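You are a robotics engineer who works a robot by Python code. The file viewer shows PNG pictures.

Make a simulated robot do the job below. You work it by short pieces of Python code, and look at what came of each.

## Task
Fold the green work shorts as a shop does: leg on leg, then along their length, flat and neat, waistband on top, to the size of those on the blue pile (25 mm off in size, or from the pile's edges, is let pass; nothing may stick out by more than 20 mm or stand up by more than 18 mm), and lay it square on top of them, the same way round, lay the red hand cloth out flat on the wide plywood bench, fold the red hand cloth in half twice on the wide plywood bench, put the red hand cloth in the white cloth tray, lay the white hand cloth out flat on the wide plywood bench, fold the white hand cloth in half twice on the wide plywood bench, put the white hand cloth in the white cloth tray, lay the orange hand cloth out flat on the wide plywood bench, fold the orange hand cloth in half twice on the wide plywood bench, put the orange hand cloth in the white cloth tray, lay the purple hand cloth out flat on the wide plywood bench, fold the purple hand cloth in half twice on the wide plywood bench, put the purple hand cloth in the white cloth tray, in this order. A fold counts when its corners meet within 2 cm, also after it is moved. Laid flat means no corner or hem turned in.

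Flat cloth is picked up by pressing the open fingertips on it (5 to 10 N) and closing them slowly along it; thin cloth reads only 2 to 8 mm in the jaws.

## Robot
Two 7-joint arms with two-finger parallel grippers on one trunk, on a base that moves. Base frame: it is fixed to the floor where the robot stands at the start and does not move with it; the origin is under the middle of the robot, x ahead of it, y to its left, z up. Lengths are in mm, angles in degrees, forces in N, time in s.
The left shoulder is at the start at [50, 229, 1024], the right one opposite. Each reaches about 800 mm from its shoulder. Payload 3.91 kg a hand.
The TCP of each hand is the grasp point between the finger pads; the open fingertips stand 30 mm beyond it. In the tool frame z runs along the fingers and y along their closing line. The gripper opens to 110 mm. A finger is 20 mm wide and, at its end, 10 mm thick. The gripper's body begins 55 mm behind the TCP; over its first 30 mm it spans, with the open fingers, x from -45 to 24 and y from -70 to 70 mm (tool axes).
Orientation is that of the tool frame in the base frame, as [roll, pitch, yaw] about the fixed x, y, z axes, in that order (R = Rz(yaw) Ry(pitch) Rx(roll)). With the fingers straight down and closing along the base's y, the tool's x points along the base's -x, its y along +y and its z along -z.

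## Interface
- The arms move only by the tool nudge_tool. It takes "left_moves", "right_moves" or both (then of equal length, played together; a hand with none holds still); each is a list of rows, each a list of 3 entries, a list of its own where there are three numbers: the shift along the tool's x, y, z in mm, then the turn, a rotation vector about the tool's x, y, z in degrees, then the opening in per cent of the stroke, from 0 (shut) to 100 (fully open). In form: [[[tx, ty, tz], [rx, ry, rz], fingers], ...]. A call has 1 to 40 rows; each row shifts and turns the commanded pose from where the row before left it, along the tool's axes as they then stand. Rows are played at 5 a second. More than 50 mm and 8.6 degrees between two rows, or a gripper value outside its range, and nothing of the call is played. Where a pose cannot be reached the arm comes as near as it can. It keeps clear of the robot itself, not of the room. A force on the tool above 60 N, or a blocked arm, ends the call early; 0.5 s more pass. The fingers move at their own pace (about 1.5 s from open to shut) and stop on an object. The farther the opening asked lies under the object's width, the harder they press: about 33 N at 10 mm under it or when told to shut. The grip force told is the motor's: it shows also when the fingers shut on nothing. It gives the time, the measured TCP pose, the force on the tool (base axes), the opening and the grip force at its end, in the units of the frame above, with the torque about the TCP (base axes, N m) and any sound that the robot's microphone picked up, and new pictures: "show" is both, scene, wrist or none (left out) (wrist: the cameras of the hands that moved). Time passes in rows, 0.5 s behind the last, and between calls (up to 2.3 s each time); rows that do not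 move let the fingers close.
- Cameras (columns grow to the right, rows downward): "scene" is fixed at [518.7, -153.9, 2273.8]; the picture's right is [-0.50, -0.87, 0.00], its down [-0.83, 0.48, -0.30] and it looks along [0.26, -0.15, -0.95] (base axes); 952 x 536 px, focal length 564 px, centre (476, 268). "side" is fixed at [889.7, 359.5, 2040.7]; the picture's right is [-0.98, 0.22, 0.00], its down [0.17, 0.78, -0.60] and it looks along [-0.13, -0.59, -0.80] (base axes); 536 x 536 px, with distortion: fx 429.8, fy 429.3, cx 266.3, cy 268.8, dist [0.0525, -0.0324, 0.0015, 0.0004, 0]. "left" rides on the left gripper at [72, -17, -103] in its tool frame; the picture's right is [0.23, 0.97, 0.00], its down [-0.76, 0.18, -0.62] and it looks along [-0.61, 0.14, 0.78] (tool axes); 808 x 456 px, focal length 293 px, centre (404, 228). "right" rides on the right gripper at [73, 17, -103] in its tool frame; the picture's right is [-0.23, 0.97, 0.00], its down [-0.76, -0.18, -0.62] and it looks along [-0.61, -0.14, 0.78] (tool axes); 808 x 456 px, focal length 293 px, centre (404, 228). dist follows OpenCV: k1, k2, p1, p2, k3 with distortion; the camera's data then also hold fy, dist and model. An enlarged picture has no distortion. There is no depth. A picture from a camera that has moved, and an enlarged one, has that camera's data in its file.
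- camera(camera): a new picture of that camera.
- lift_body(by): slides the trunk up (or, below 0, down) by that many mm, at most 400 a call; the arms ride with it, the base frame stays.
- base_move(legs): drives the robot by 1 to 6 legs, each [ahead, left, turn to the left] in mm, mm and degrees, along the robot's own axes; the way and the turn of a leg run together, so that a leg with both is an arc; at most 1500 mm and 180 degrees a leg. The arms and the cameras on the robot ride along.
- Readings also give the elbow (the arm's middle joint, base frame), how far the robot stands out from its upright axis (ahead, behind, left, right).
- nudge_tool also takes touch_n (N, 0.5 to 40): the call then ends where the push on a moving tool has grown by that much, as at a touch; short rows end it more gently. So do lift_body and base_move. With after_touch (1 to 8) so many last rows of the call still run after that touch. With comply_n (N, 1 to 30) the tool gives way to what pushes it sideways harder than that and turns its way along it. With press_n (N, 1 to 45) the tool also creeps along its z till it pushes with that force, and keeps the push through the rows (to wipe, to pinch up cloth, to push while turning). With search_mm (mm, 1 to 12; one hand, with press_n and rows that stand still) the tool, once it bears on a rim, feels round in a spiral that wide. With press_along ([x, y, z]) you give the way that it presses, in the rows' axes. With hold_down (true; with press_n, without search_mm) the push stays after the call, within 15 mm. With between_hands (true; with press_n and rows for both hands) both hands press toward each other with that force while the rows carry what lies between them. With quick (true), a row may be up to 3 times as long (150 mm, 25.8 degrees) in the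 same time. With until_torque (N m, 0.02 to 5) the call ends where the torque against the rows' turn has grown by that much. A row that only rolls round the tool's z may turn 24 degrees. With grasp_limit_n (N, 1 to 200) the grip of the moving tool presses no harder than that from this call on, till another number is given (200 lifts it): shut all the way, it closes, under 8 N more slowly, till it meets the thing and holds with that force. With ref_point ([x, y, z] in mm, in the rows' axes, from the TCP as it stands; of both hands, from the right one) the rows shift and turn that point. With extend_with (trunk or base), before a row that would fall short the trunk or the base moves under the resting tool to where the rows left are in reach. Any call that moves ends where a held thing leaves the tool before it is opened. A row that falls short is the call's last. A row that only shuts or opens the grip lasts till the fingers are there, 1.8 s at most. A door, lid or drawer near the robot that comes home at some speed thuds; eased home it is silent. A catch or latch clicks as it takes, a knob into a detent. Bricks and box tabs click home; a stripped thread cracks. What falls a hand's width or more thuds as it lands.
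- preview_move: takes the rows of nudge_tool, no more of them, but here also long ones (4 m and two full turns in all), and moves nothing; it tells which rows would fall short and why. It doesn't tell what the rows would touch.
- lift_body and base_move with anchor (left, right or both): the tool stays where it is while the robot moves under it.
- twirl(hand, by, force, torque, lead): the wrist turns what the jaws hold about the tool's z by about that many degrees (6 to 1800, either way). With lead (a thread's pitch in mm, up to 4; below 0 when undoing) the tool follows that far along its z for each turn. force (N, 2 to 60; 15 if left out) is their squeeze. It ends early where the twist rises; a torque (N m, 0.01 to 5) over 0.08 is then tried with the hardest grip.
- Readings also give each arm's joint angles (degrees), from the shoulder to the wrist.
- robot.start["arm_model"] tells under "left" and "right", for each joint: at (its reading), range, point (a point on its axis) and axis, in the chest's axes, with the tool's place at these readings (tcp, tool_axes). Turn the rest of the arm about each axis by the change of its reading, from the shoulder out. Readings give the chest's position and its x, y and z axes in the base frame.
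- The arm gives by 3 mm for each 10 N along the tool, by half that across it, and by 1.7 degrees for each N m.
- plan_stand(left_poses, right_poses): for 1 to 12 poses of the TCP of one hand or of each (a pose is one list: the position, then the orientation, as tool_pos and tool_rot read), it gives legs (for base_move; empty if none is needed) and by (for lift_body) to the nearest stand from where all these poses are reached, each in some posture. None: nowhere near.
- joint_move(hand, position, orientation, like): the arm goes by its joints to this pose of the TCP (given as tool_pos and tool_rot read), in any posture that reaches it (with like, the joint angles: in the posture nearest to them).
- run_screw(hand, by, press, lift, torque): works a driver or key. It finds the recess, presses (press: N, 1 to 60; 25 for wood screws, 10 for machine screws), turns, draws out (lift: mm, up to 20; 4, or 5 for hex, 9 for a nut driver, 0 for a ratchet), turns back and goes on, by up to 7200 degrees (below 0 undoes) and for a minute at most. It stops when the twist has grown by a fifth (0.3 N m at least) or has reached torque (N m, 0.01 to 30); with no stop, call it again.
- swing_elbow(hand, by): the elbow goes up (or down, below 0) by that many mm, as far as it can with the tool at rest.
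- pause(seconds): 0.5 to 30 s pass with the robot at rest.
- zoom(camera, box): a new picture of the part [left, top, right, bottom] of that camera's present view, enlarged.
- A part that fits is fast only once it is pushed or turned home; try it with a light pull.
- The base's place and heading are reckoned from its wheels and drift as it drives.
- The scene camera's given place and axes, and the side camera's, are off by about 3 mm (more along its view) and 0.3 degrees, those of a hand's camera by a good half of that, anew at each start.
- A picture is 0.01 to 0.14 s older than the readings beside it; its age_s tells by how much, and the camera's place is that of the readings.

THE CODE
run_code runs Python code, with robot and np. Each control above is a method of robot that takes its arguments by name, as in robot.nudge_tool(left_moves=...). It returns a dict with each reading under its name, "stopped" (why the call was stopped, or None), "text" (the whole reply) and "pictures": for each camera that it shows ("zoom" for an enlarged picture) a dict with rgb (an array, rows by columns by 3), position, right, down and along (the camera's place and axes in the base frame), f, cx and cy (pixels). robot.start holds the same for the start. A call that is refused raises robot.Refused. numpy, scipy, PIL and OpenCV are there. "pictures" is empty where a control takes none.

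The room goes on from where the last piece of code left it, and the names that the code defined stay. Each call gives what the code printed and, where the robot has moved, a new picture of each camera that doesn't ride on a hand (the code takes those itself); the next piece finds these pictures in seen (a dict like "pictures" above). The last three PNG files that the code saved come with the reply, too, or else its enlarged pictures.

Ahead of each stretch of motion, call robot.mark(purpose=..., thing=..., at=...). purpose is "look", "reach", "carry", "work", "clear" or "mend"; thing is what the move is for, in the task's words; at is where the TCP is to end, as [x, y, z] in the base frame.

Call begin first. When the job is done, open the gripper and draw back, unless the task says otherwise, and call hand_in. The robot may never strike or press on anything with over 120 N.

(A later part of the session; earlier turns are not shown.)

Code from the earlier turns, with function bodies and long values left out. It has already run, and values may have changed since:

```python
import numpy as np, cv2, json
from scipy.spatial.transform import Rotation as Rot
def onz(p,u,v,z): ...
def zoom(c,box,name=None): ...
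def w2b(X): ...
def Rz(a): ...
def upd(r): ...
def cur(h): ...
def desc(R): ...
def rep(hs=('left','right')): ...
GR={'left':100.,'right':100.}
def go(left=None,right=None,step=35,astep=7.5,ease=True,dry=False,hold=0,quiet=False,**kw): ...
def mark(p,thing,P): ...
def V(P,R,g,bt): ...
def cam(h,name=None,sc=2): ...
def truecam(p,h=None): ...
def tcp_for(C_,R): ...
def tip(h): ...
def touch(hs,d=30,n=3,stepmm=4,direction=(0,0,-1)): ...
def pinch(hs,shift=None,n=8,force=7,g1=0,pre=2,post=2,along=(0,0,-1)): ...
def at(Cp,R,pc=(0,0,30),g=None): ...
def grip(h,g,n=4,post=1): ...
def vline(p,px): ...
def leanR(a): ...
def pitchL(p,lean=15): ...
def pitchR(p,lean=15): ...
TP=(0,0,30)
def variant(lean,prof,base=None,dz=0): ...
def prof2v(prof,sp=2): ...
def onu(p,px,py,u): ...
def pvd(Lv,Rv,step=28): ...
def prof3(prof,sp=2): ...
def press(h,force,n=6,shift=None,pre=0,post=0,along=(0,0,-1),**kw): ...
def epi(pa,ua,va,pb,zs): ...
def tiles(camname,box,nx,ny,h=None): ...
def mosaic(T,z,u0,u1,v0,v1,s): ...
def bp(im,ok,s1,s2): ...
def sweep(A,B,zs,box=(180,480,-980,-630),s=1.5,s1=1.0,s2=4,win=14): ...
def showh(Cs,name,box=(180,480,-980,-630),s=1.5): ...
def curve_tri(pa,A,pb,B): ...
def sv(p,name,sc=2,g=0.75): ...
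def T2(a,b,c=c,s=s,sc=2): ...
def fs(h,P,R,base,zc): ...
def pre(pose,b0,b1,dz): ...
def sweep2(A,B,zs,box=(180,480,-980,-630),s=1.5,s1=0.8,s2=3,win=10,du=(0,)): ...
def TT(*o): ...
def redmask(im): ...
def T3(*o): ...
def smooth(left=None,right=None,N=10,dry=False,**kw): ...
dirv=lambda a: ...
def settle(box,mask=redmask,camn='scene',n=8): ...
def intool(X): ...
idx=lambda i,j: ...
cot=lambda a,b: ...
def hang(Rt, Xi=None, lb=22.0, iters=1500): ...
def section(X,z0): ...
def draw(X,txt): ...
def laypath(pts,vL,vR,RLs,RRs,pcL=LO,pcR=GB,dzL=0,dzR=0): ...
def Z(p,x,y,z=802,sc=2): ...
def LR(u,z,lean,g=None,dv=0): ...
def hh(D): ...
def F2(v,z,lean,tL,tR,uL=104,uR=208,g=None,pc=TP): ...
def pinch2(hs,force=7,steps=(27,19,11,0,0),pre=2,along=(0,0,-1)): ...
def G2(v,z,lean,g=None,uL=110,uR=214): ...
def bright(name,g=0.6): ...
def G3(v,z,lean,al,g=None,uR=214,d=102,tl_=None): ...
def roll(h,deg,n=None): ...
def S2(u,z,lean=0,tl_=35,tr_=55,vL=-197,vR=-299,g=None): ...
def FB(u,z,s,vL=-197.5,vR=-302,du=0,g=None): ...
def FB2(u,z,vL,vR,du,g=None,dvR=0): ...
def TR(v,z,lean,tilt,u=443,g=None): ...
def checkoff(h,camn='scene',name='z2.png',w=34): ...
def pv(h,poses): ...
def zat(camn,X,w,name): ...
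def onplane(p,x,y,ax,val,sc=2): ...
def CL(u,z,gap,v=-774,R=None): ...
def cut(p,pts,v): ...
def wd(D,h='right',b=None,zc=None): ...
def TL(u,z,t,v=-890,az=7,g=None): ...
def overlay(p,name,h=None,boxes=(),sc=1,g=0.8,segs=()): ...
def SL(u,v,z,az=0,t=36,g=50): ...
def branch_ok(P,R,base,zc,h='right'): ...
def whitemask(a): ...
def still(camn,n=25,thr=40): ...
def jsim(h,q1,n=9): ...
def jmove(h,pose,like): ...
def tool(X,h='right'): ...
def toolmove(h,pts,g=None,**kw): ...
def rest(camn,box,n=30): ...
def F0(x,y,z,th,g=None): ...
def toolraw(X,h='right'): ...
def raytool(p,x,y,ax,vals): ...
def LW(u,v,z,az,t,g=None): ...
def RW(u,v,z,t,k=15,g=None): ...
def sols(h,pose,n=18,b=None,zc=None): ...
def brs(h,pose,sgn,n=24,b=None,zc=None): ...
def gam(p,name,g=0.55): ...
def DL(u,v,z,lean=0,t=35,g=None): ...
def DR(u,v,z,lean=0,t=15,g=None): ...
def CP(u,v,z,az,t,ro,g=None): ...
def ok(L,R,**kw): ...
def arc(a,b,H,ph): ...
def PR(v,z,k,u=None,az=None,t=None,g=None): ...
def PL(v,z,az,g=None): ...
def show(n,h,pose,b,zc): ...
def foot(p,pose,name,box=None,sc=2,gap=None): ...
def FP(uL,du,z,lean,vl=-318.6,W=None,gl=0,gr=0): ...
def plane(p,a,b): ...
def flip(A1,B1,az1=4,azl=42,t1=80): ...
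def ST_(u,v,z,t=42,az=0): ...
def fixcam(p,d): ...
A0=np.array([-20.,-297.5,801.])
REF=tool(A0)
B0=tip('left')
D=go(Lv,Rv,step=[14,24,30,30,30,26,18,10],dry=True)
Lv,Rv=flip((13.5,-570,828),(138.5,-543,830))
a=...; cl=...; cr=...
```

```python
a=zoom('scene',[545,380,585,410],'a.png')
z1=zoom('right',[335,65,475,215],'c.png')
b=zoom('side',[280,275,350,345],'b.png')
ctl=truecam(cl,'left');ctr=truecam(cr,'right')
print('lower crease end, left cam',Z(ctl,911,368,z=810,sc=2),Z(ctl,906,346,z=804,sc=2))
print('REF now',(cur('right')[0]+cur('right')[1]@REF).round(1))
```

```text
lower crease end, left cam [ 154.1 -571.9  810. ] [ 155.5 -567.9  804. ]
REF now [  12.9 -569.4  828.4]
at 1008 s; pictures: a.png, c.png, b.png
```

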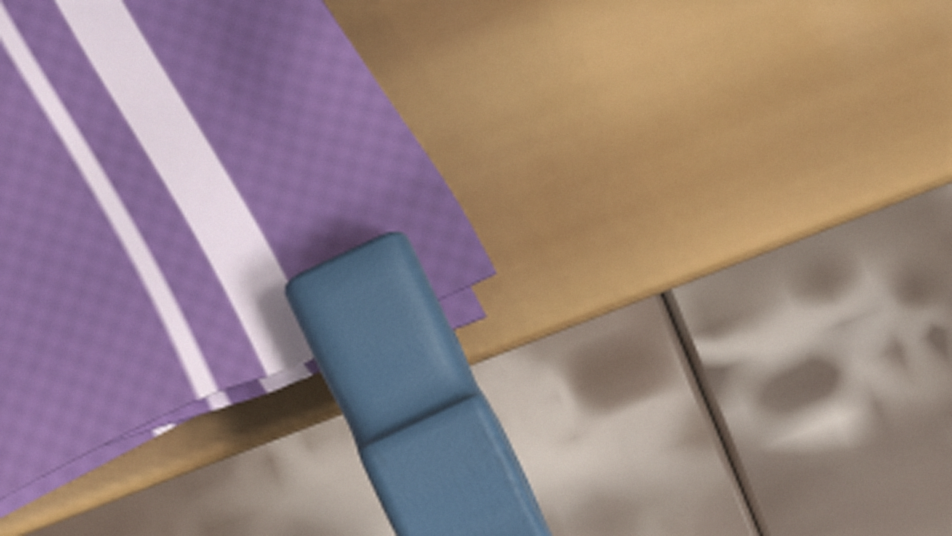

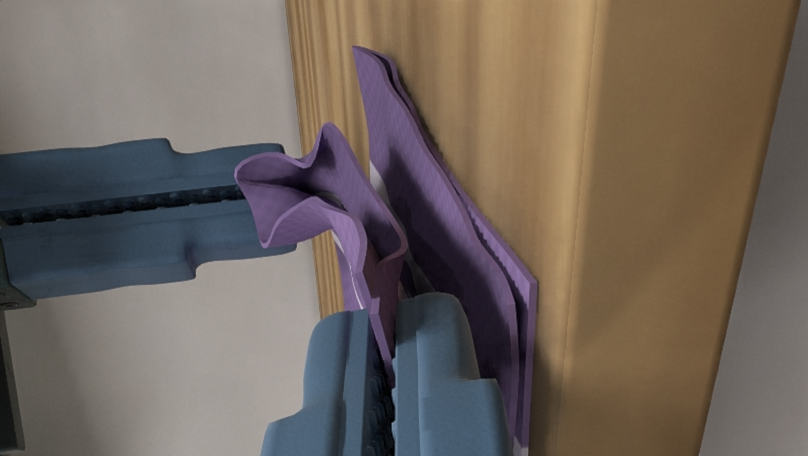

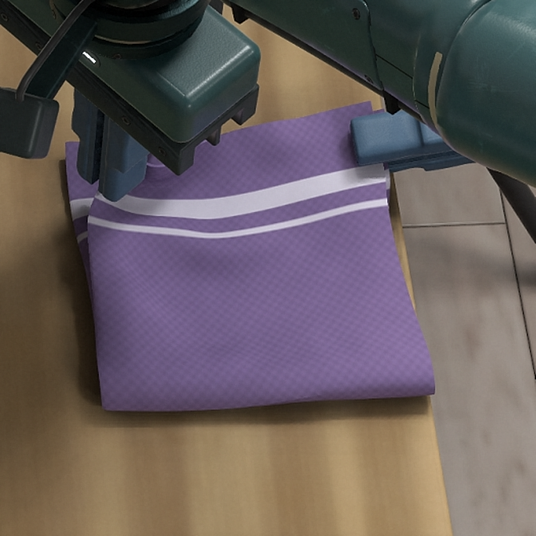

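```python
print('held',Z(a,496,273,z=829,sc=1),Z(a,486,317,z=827,sc=1))
print('lower pair, right cam',[Z(z1c,*xy,z=z,sc=1) for z1c in [truecam(z1,'right')] for xy,z in (((537,282),802),((515,302),806),((515,302),808))])
z1t=truecam(z1,'right')
print('lower crease end',[Z(z1t,353,46,z=z,sc=1) for z in (808,812,815)], T3((z1t,353,46,1),(ctl,911,368,2)))
print('held crease end ray',[w2b(onz(z1t,236,172,z)).round(1) for z in (845,848,851)])
print('side: lower crease end',Z(b,66,142,z=812,sc=1),'held corners',Z(b,371,101,z=829,sc=1),'loop ends',Z(b,103,407,z=812,sc=1),Z(b,434,394,z=812,sc=1))
print(tip('left'),tip('right'))
```

```text
held [  12.5 -579.   829. ] [   6.8 -575.3  827. ]
lower pair, right cam [array([  17.1, -565.9,  802. ]), array([  15.2, -563.9,  806. ]), array([   8.8, -567.9,  808. ])]
lower crease end [array([ 190. , -554.2,  808. ]), array([ 156.3, -563.7,  812. ]), array([ 131. , -570.7,  815. ])] (array([ 154.1, -566.8,  813.6]), [2.7, 2.7])
held crease end ray [array([  -6.6, -597.7,  845. ]), array([ 125.3, -545.2,  848. ]), array([ 257.2, -492.7,  851. ])]
side: lower crease end [ 144.6 -578.1  812. ] held corners [   8.4 -582.3  829. ] loop ends [ 139.5 -442.6  812. ] [  -1.6 -442.2  812. ]
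[ 137.6 -543.1  829.8] [  23.8 -552.8  822.3]
at 1008 s; pictures: none, as the robot has not moved
```

```python
Pr,Rr=cur('right');Pl,Rl=cur('left');tl=tip('left')
Lv=[at(tl+[3,-5,-12],Rl,TP,0),at(tl+[4,-5.5,-10],Rl,TP,20),at(tl+[4,-4,22],Rl,TP,34),CP(100,-490,856,80,0,0,60)]
Rv=[(Pr+[3,1,-8],Rr,0)]*4
if ok(Lv,Rv,step=[7,0.8,16,26]):
    mark('work','purple hand cloth',(100,-490,886))
    r=go(Lv,Rv,step=[7,0.8,16,26])
    cr=zoom('right',[335,65,475,215],'c.png');cl=cam('left','a.png')
    b=zoom('side',[280,275,350,345],'b.png')
```

```text
rows 14 {'left': {('fing', 'bench'): (18, 2)}, 'right': {('fing', 'bench'): (3, 13)}}
every row is in reach
{"left joints allow a turn about the tool's z of": [310.0, -40.0], "right joints allow a turn about the tool's z of": [130.0, -210.0]}
t 1011.5 stopped None base [-400.2 -475.    -0.1] chest z 1128.9
  left [ 100.  -489.5  886.8] [80.1  0.3  0. ] w 64.7 gf 0.0 F [-0.4  0.1 -0.3] q [ 108.    3. -128.   77.  -60.   60.  140.] elb [ -51. -247. 1216.]
  right [  -2.6 -553.4  822.1] [ 3.9 80.3 79.9] w 2.6 gf 33.5 F [-1.3 -0.7  5.9] q [ 13.  30. -72. 118. -57. -71. -16.] elb [-279. -843.  860.]
at 1012 s; pictures: scene, side, c.png, a.png, b.png
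```

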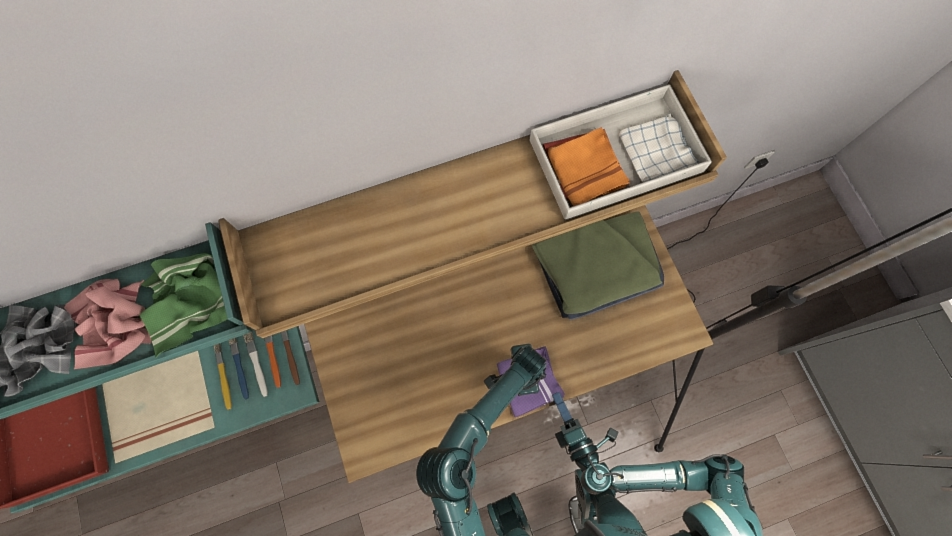

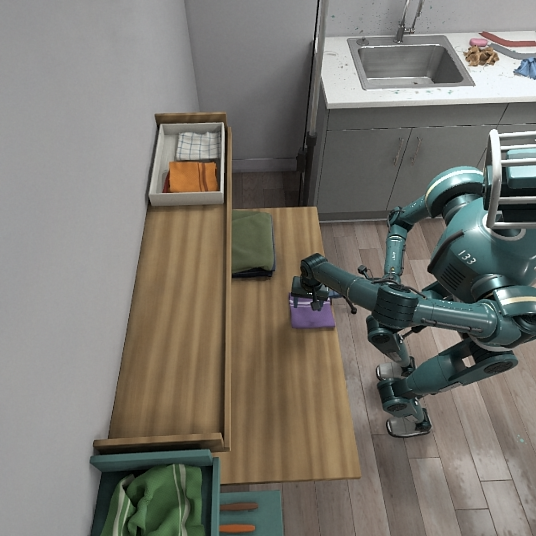

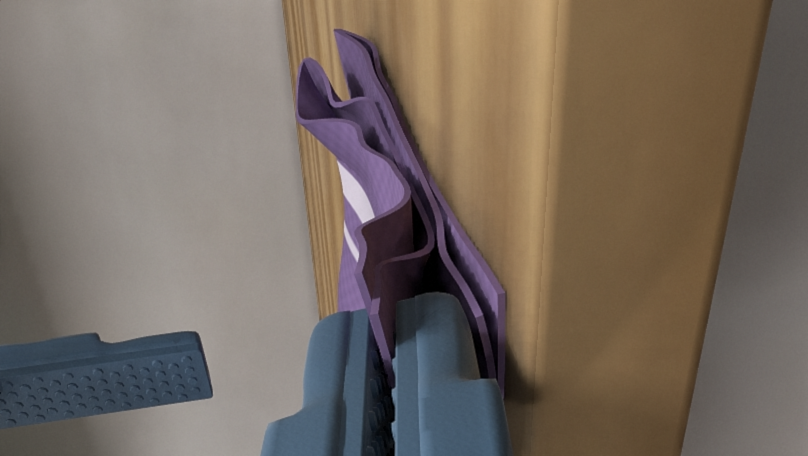

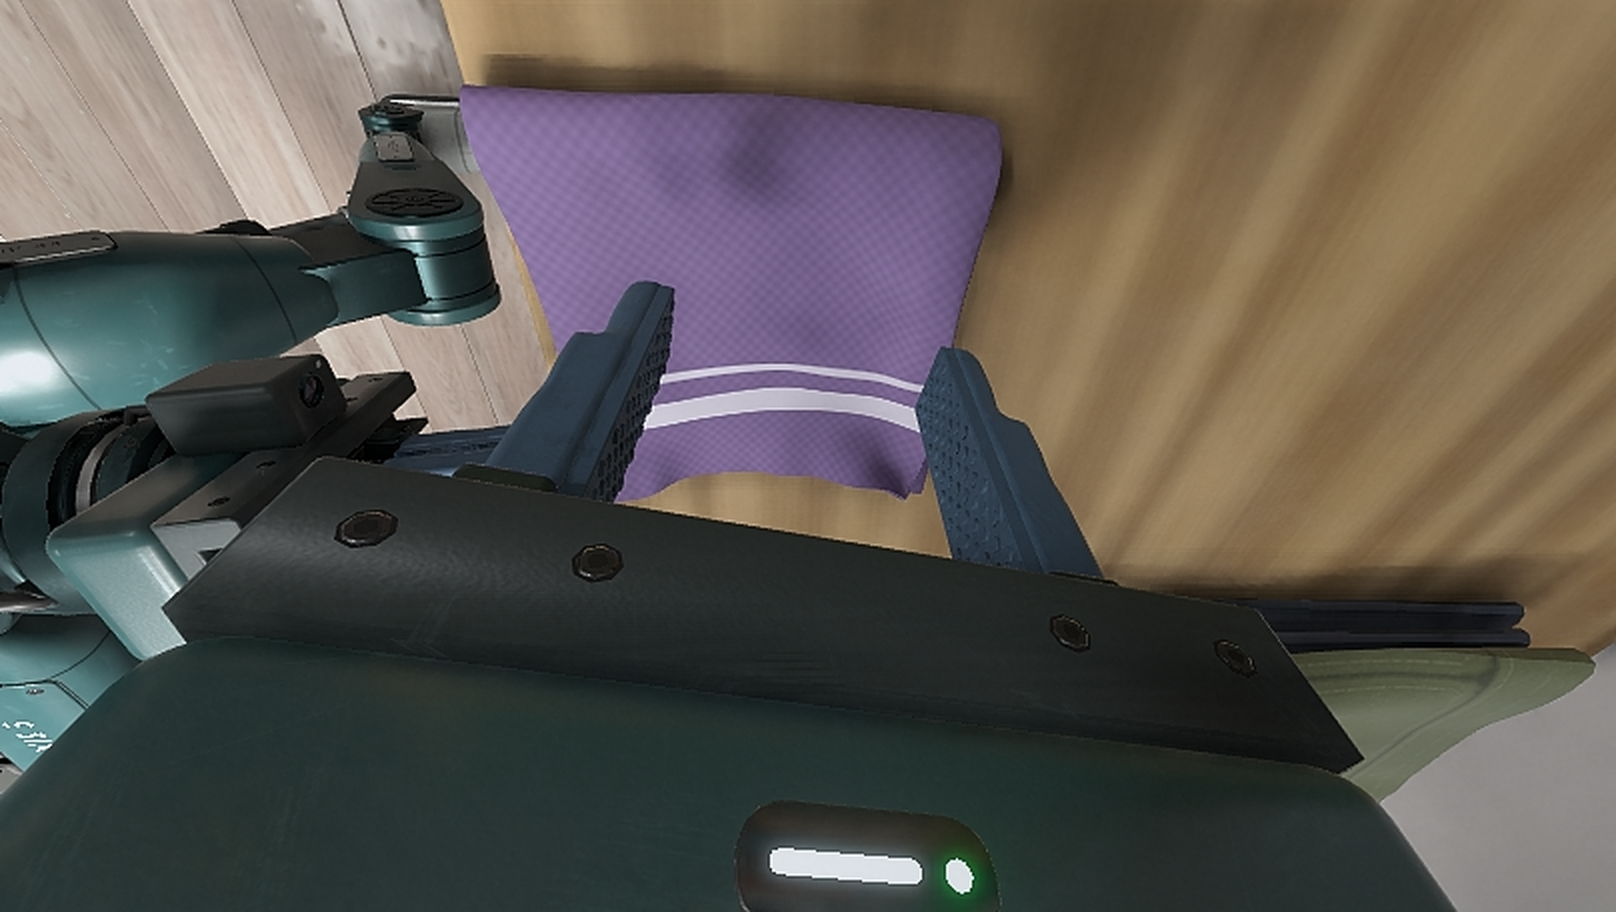

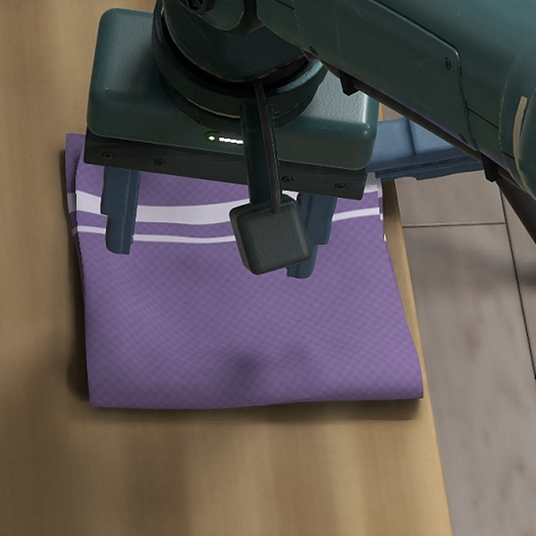

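```python
ctl=truecam(cl,'left');z1t=truecam(cr,'right')
print('upper crease end',T3((ctl,907,497,2),(z1t,306,60,1)),T3((ctl,907,497,2),(z1t,298,118,1)))
print('lower crease end',T3((ctl,921,492,2),(z1t,336,30,1)))
print('loop',Z(ctl,462,87,z=814,sc=2),Z(ctl,995,122,z=814,sc=2),Z(ctl,730,95,z=814,sc=2),Z(b,92,405,z=812,sc=1),Z(b,423,398,z=812,sc=1))
print(T3((ctl,462,87,2),(b,423,396,1)),T3((ctl,993,121,2),(b,92,404,1)))
```

```text
upper crease end (array([ 142.1, -565.9,  822.1]), [0.8, 0.8]) (array([ 138.6, -555.7,  828.4]), [4.2, 4.2])
lower crease end (array([ 149.6, -570.4,  813.4]), [1.1, 1.1])
loop [   8.7 -439.9  814. ] [ 146.1 -440.   814. ] [  76.6 -437.8  814. ] [ 144.1 -443.8  812. ] [   3.4 -440.5  812. ]
(array([   4.2, -441.8,  808.7]), [2.0, 2.0]) (array([ 144.4, -439.4,  819.7]), [0.7, 0.7])
at 1012 s; pictures: none, as the robot has not moved
```

```python
Lv=[CP(77,-466,840,90,0,0,72),CP(75,-453,818,90,0,0,72),CP(75,-452,809,90,0,0,72)]
if ok(Lv,None,step=[22,12,5]):
    mark('work','purple hand cloth',(75,-452,839))
    r=go(Lv,None,step=[22,12,5],hold=2)
    if not r['stopped']:
        Lv=[CP(76,-453,826,90,0,0,72),CP(98,-510,846,90,0,0,55),CP(108,-550,834,90,0,0,42),CP(111,-554,810,90,0,0,42)]
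        if ok(Lv,None,step=[12,26,20,8]):
            mark('work','purple hand cloth',(111,-554,840))
            r=go(Lv,None,step=[12,26,20,8],hold=2)
    cr=zoom('right',[335,65,475,215],'c.png');cl=cam('left','a.png')
    b=zoom('side',[280,275,350,345],'b.png')
```

```text
rows 8 {'left': {('fing', 'bench'): (9, 7)}}
every row is in reach
{'left_mean force': [-0.29, 0.24, 1.33], 'right_mean force': [-1.23, -0.35, 5.86], "left joints allow a turn about the tool's z of": [330.0, -20.0]}
t 1014.4 stopped None base [-400.2 -475.    -0.1] chest z 1129.0
  left [  76.1 -452.9  838.5] [89.9  0.3 -0. ] w 78.9 gf 0.1 F [-0.6  0.6  3.1] q [ 107.    6. -135.   86.  -64.   52.  153.] elb [ -50. -226. 1208.]
rows 11 {'left': {('fing', 'bench'): (10, 10)}}
every row is in reach
{'left_mean force': [-0.38, 0.29, 0.05], 'right_mean force': [-1.31, -0.36, 5.73], "left joints allow a turn about the tool's z of": [320.0, -30.0]}
t 1017.0 stopped None base [-400.2 -475.    -0.1] chest z 1130.3
  left [ 110.2 -553.4  839.1] [89.9  0.1 -0. ] w 46.4 gf 0.1 F [-0.4  0.1  0.2] q [  98.   -9. -127.   60.  -62.   62.  149.] elb [ -47. -311. 1159.]
at 1017 s; pictures: scene, side, c.png, a.png, b.png
```

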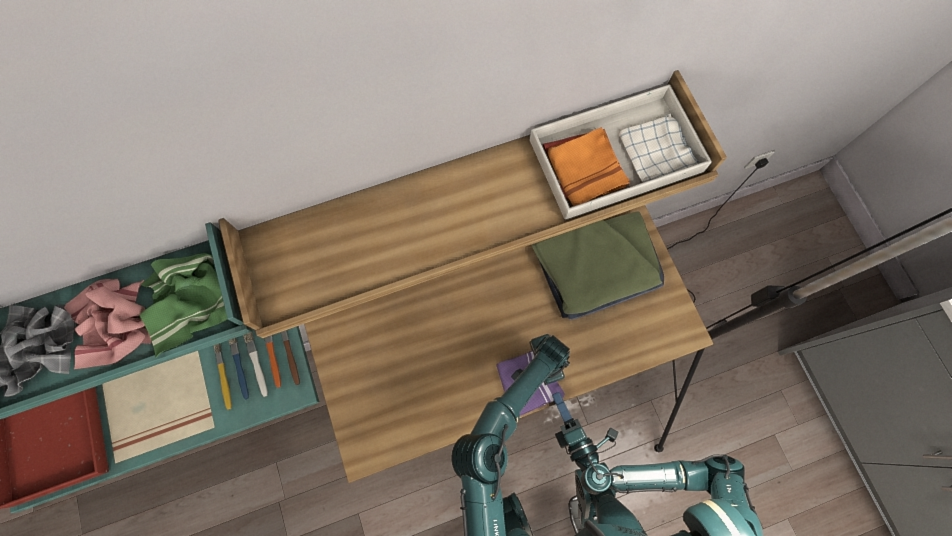

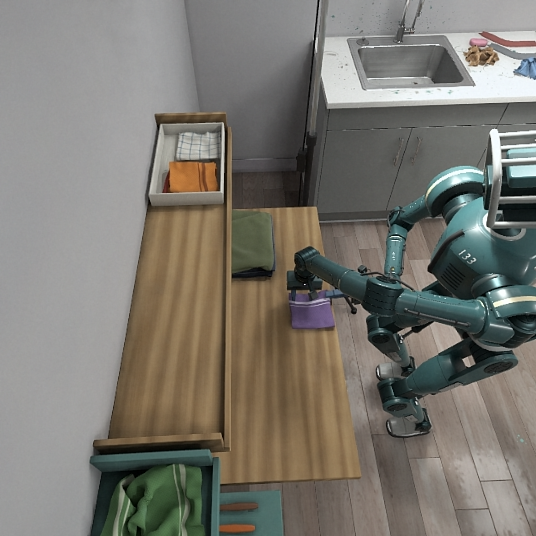

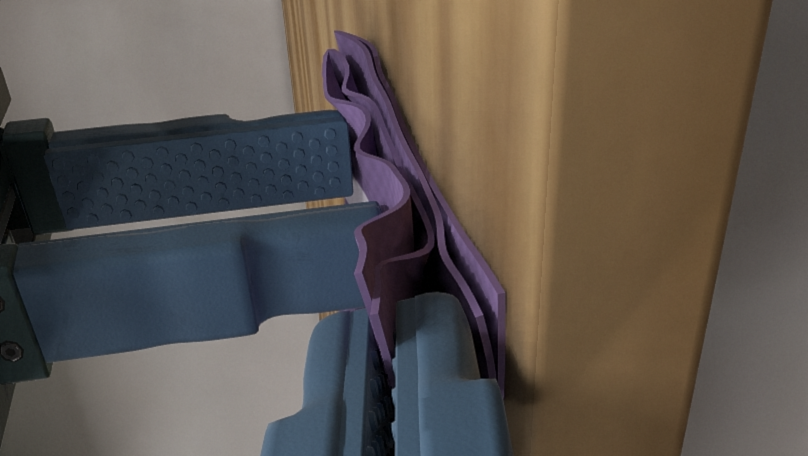

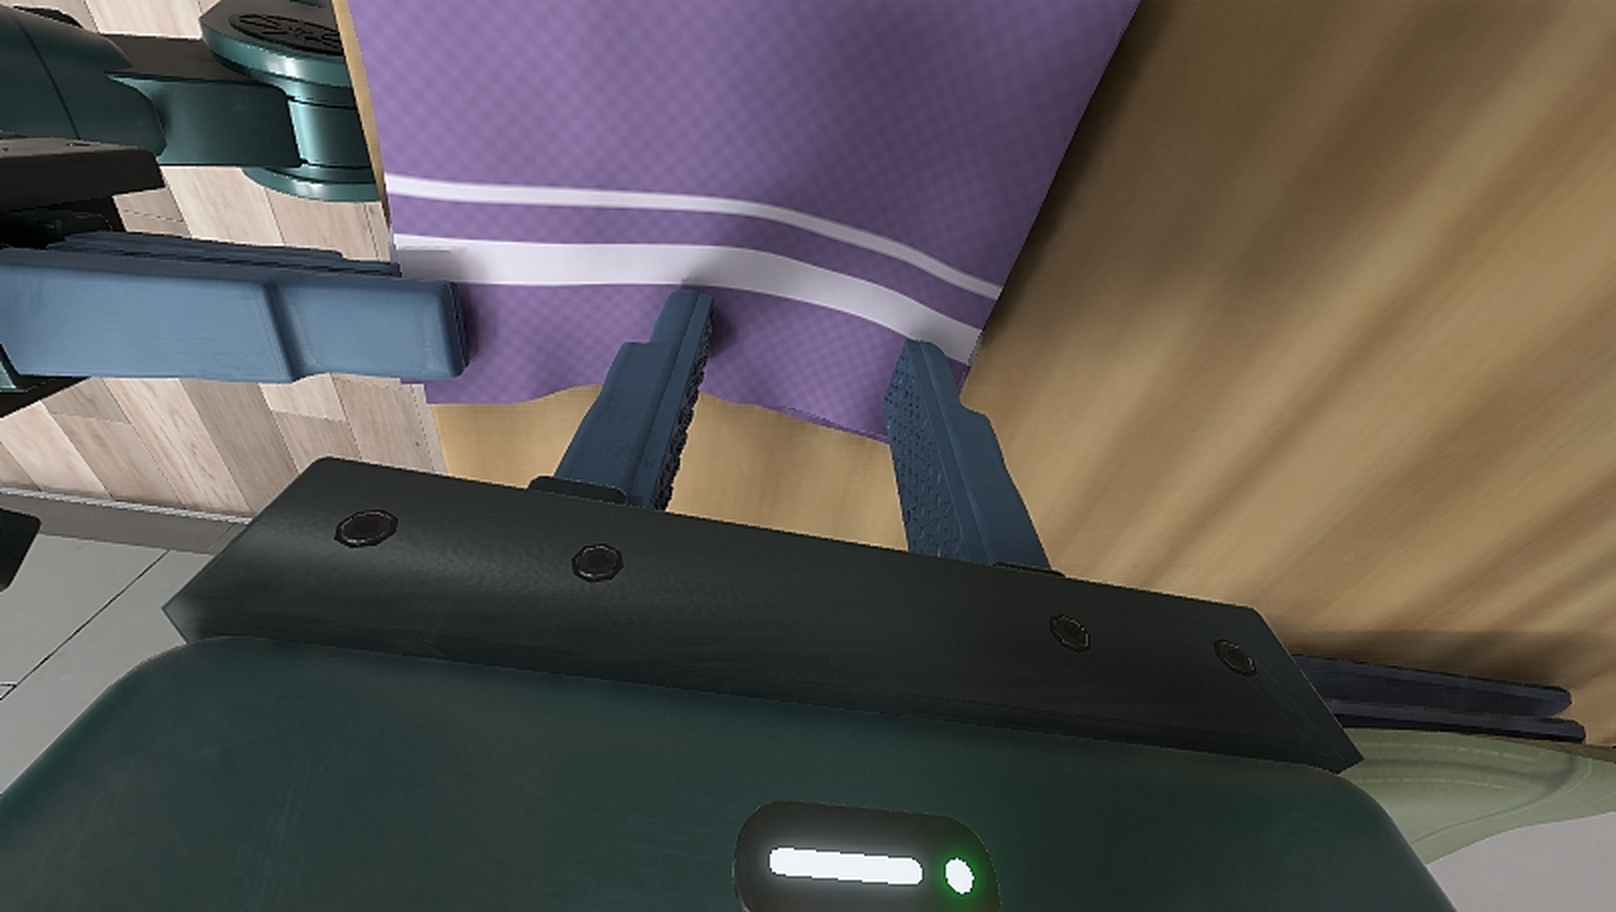

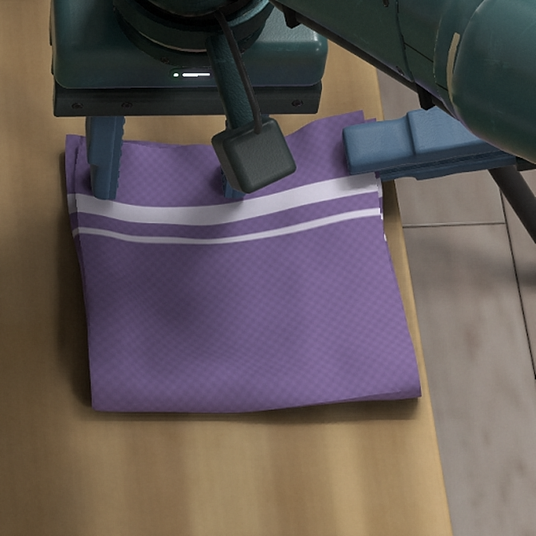

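```python
Pr,Rr=cur('right');Pl,Rl=cur('left')
Lv=[(Pl+[0,0,-2],Rl,42),(Pl+[0,0,-2],Rl,42),(Pl+[0,0,-2],Rl,42),(Pl+[-2,3,20],Rl,42),CP(84,-507,850,88,0,0,48)]
Rv=[(Pr+[0,0,5],Rr,10),(Pr+[-3,-14,5],Rr,11),(Pr+[-8,-36,5],Rr,12),(Pr+[-22,-48,4],Rr,22),CP(-30,-610,812,0,84,86,44)]
if ok(Lv,Rv,step=[1.3,8,12,16,24]):
    mark('clear','purple hand cloth',(-60,-610,815))
    r=go(Lv,Rv,step=[1.3,8,12,16,24])
    cr=cam('right','c.png')
    a=zoom('scene',[485,335,585,425],'a.png')
    b=zoom('side',[280,275,350,345],'b.png')
```

```text
rows 13 {'left': {('fing', 'bench'): (7, 2)}, 'right': {('fing', 'bench'): (-1, 9)}}
every row is in reach
{"left joints allow a turn about the tool's z of": [330.0, -30.0], "right joints allow a turn about the tool's z of": [20.0, -180.0]}
t 1020.5 stopped None base [-400.2 -475.    -0.1] chest z 1129.9
  left [  84.2 -506.8  879.9] [88.1  0.1  0. ] w 51.8 gf 0.1 F [-0.1  0.1 -0.3] q [ 107.    1. -127.   78.  -62.   60.  152.] elb [ -50. -256. 1210.]
  right [ -60.  -610.6  813.7] [ 0.  83.6 85.7] w 48.6 gf 0.1 F [-0.5  0.1  0.6] q [  4.  40. -73. 123. -71. -75.  -1.] elb [-328. -887.  879.]
at 1020 s; pictures: scene, side, c.png, a.png, b.png
```

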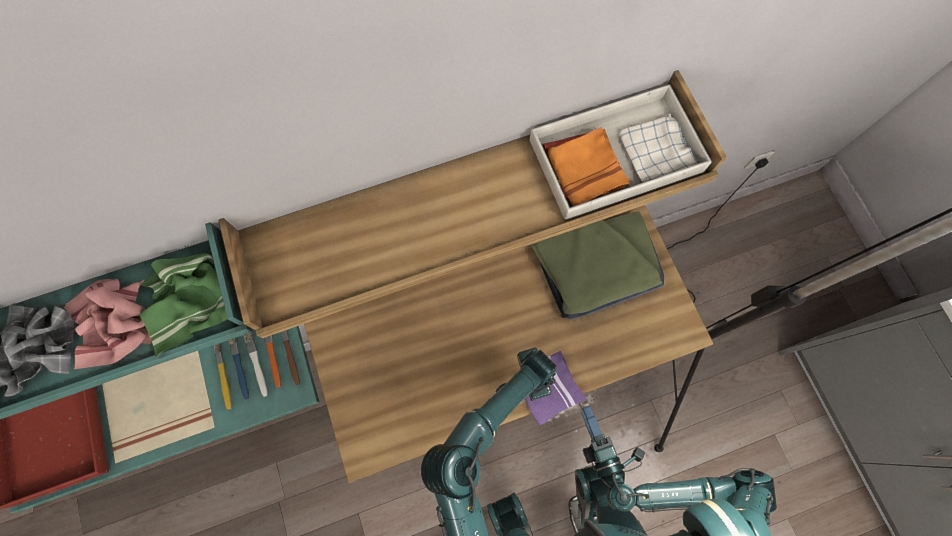

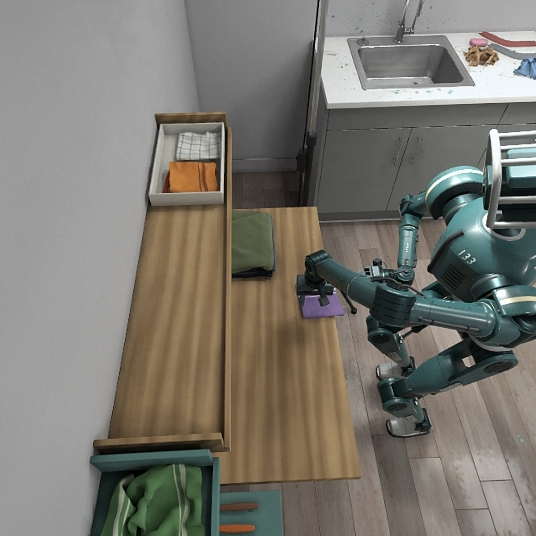

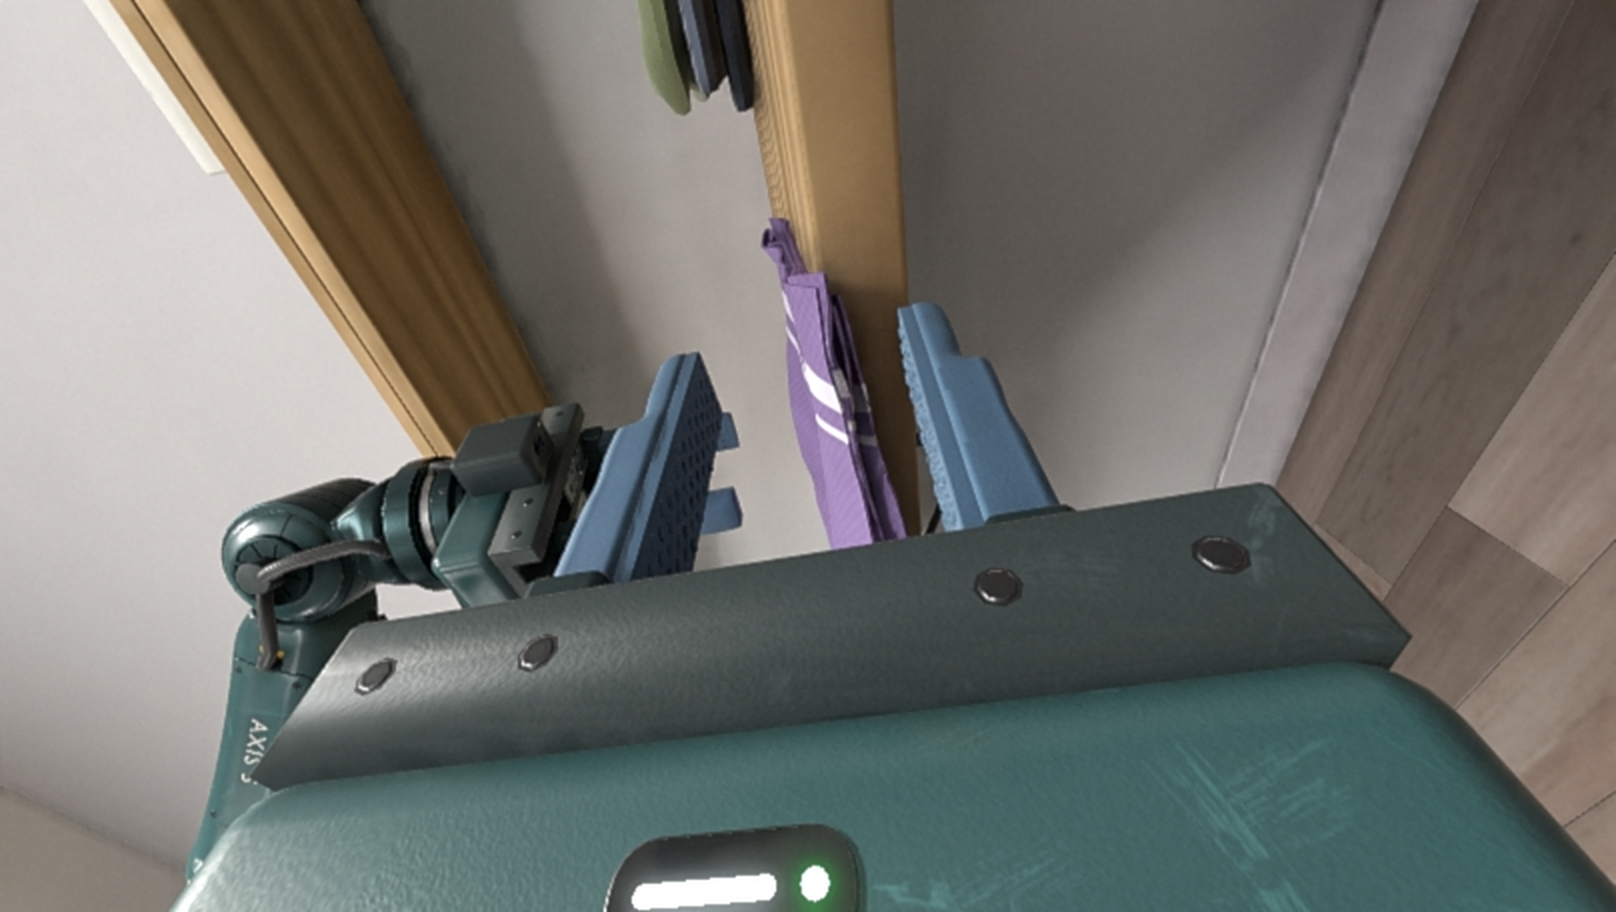

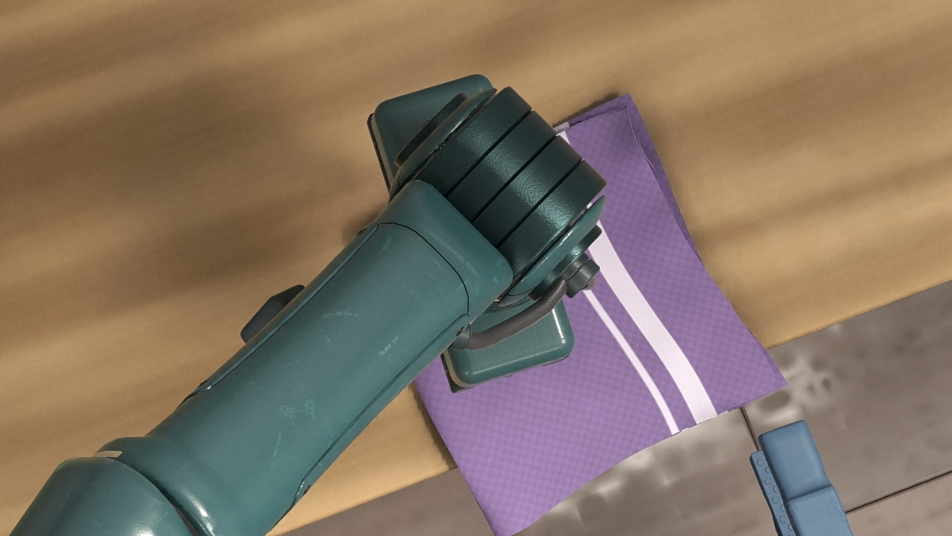

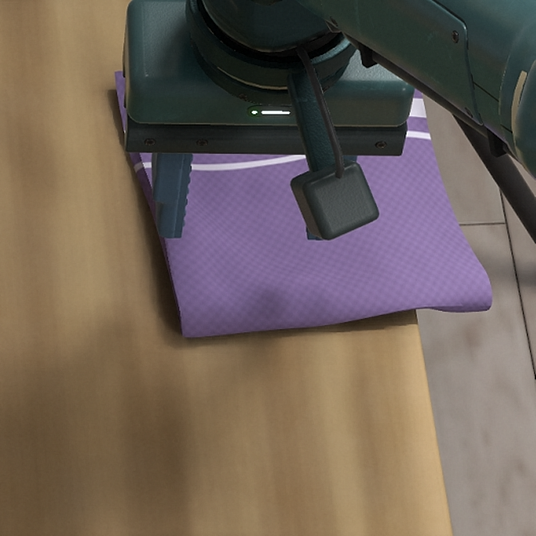

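```python
z1=zoom('right',[360,95,470,245],'c.png')
a2=zoom('scene',[565,385,600,415],'a.png')
cl=cam('left','b.png')
print('corner',Z(a,789,385,z=806,sc=1),'crease ends',Z(a,628,93,z=812,sc=1),Z(a,626,108,z=818,sc=1))
print('loop ends',Z(b,183,336,z=810,sc=1),Z(b,492,305,z=806,sc=1))
```

```text
corner [ -15.6 -629.8  806. ] crease ends [ 122.8 -612.1  812. ] [ 116.5 -607.6  818. ]
loop ends [ 101.9 -476.8  810. ] [ -34.5 -488.2  806. ]
at 1020 s; pictures: c.png, a.png, b.png
```

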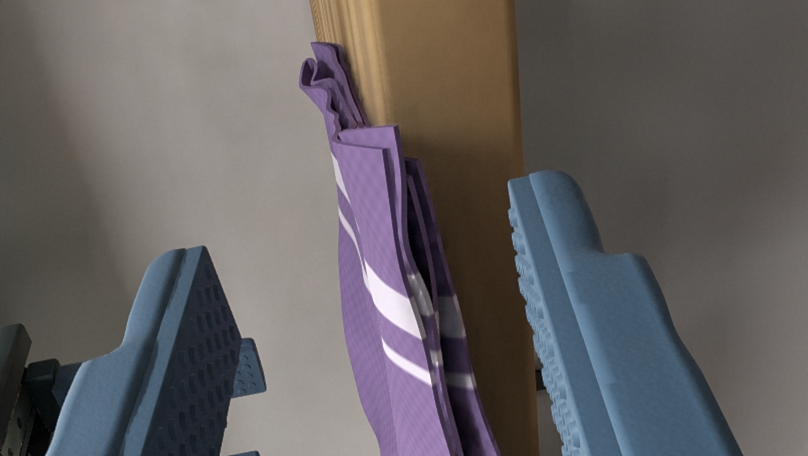

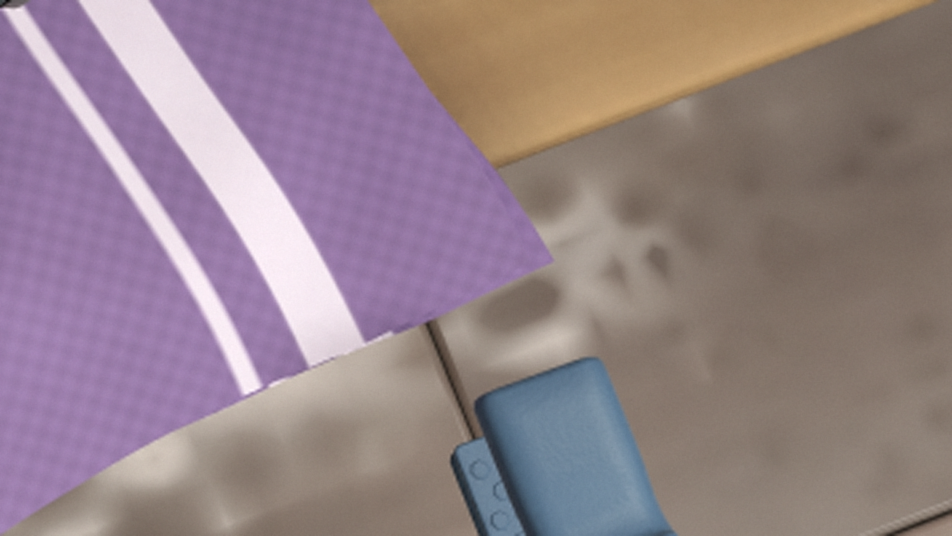

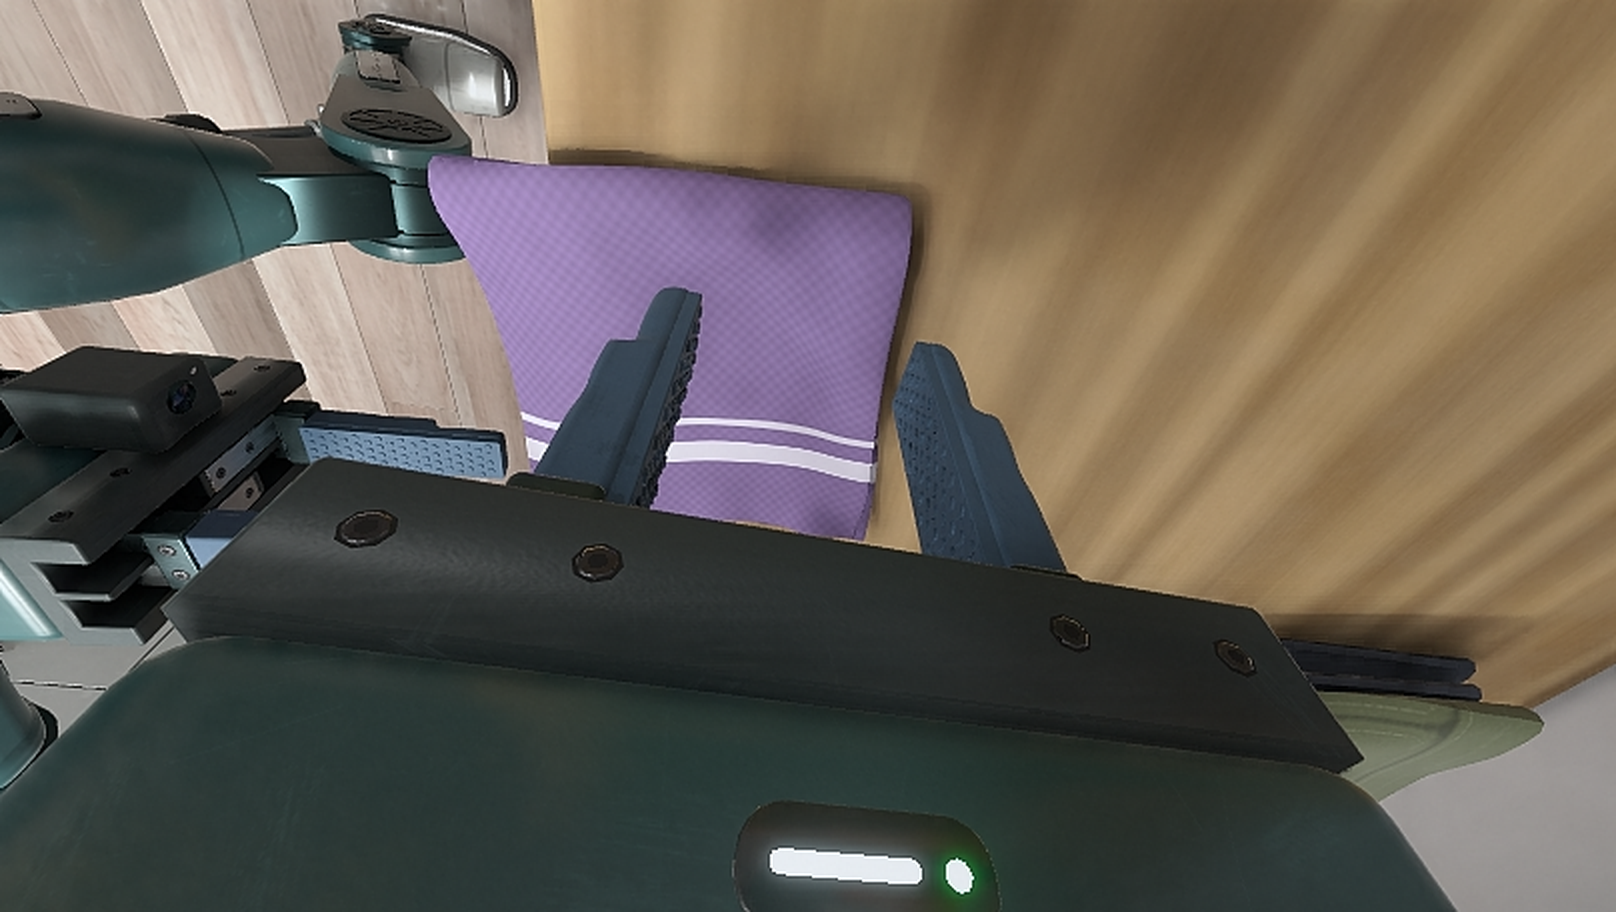

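```python
Lv=[CP(58,-545,832,92,0,0,48),CP(54,-550,811,92,0,0,48)]
if ok(Lv,None,step=[22,9]):
    mark('mend','purple hand cloth',(86,-525,838))
    r=go(Lv,None,step=[22,9])
    P_,R_=cur('left');n=6
    sh=np.array([33,24,0.]);rows=[];Rk=R_
    for k in range(n):
        Rn=Rz(-7.5/n)@Rk
        rows.append([(Rk.T@sh/n).round(3).tolist(),Rot.from_matrix(Rk.T@Rn).as_rotvec(degrees=True).round(3).tolist(),48]);Rk=Rn
    z0=[[0,0,0],[0,0,0],48]
    r=upd(robot.nudge_tool(left_moves=[z0]*3+rows+[z0],press_n=3.5));rep(['left']);print(tip('left'))
    P_,R_=cur('left');r=go([(P_+[0,0,24],R_,48)],None,step=10)
    z1=zoom('right',[340,95,470,265],'c.png')
    a=zoom('scene',[485,335,585,425],'a.png')
    b=zoom('side',[275,270,350,345],'b.png')
```

```text
rows 7 {'left': {('fing', 'bench'): (11, 6)}}
every row is in reach
{"left joints allow a turn about the tool's z of": [340.0, -10.0]}
t 1022.5 stopped None base [-400.2 -475.    -0.1] chest z 1129.9
  left [  54.3 -550.5  840.9] [92.   0.2 -0. ] w 51.8 gf 0.1 F [-0.3  0.1 -0.2] q [ 104.   -6. -128.   77.  -64.   56.  163.] elb [ -50. -296. 1191.]
t 1025.0 stopped None base [-400.2 -475.    -0.1] chest z 1130.0
  left [  86.9 -526.7  833.9] [84.5  0.1  0. ] w 51.7 gf 0.2 F [-1.8  0.2  4.4] q [ 101.   -3. -128.   72.  -65.   58.  149.] elb [ -44. -280. 1174.]
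[  87.  -526.7  803.9]
{"left joints allow a turn about the tool's z of": [320.0, -30.0]}
t 1026.0 stopped None base [-400.2 -475.    -0.1] chest z 1129.9
  left [  87.1 -526.2  856.3] [84.5  0.1  0. ] w 51.8 gf 0.1 F [-0.4  0.2 -0.2] q [ 103.   -2. -127.   73.  -64.   60.  149.] elb [ -46. -276. 1189.]
at 1026 s; pictures: scene, side, c.png, a.png, b.png
```

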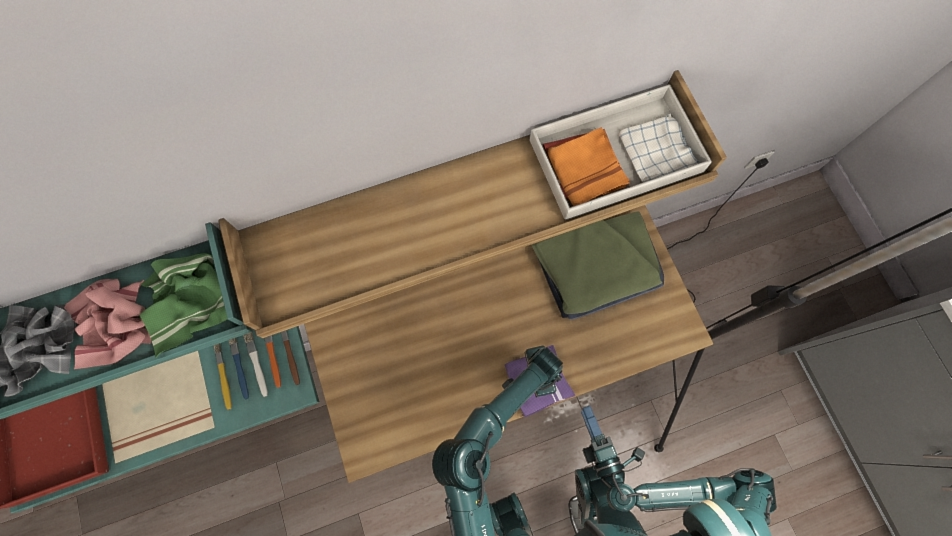

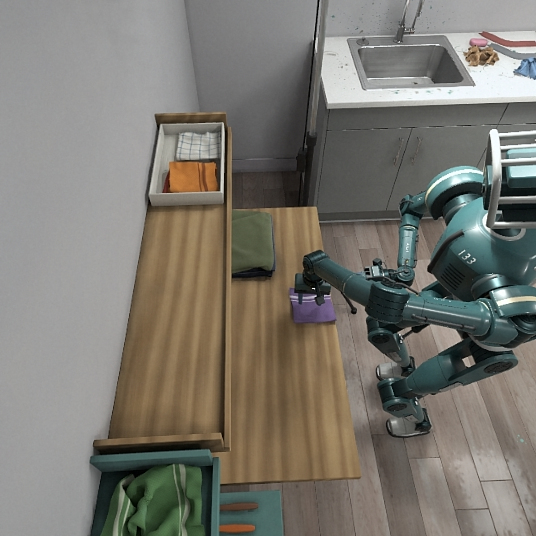

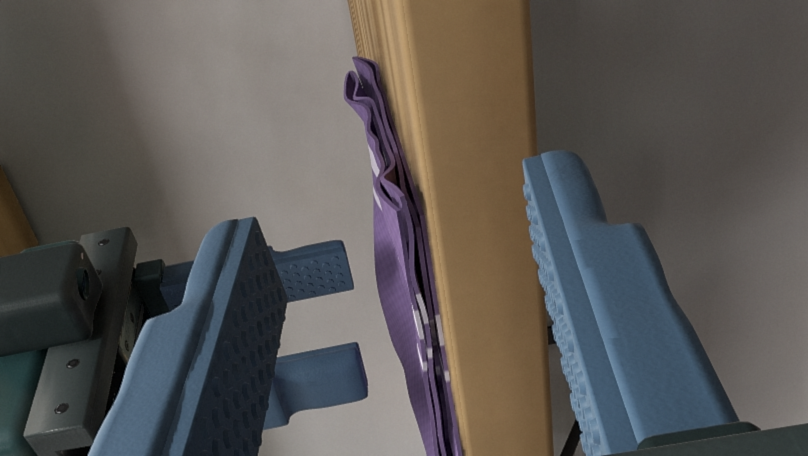

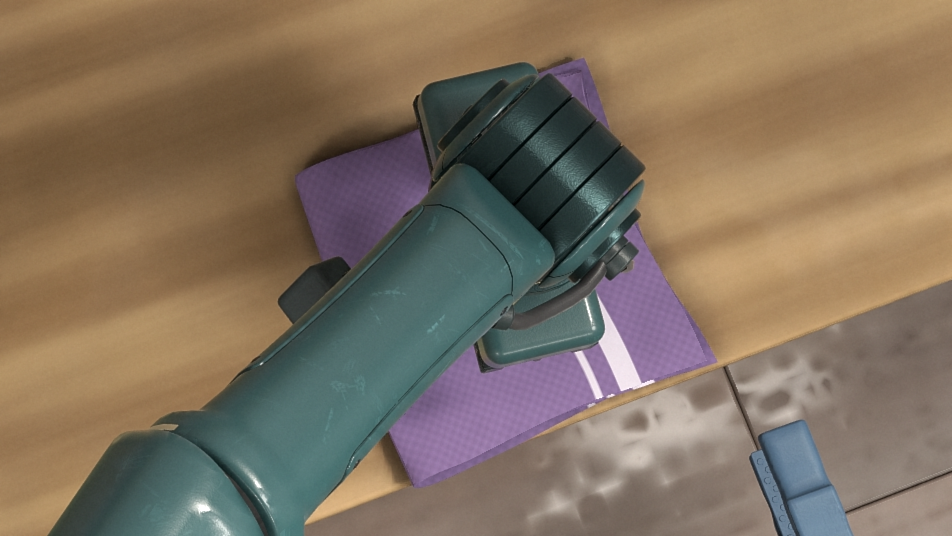

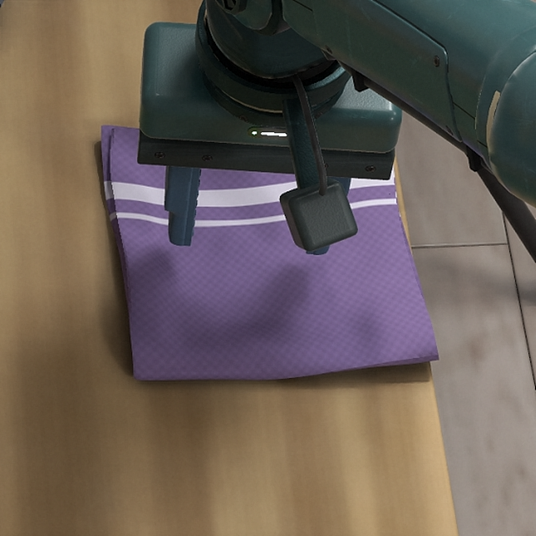

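```python
a2=zoom('scene',[560,382,590,404],'a.png')
z1=zoom('right',[380,130,430,180],'c.png')
cl=cam('left','b.png')
print('corner',Z(a,718,363,z=806,sc=1),'crease ends',Z(a,584,59,z=812,sc=1),Z(a,585,70,z=818,sc=1),'loop',Z(a,296,177,z=814,sc=1),Z(a,416,487,z=810,sc=1))
```

```text
corner [   3.3 -604.9  806. ] crease ends [ 143.2 -599.8  812. ] [ 137.9 -597.2  818. ] loop [ 138.3 -462.9  814. ] [  -0.2 -464.3  810. ]
at 1026 s; pictures: a.png, c.png, b.png
```

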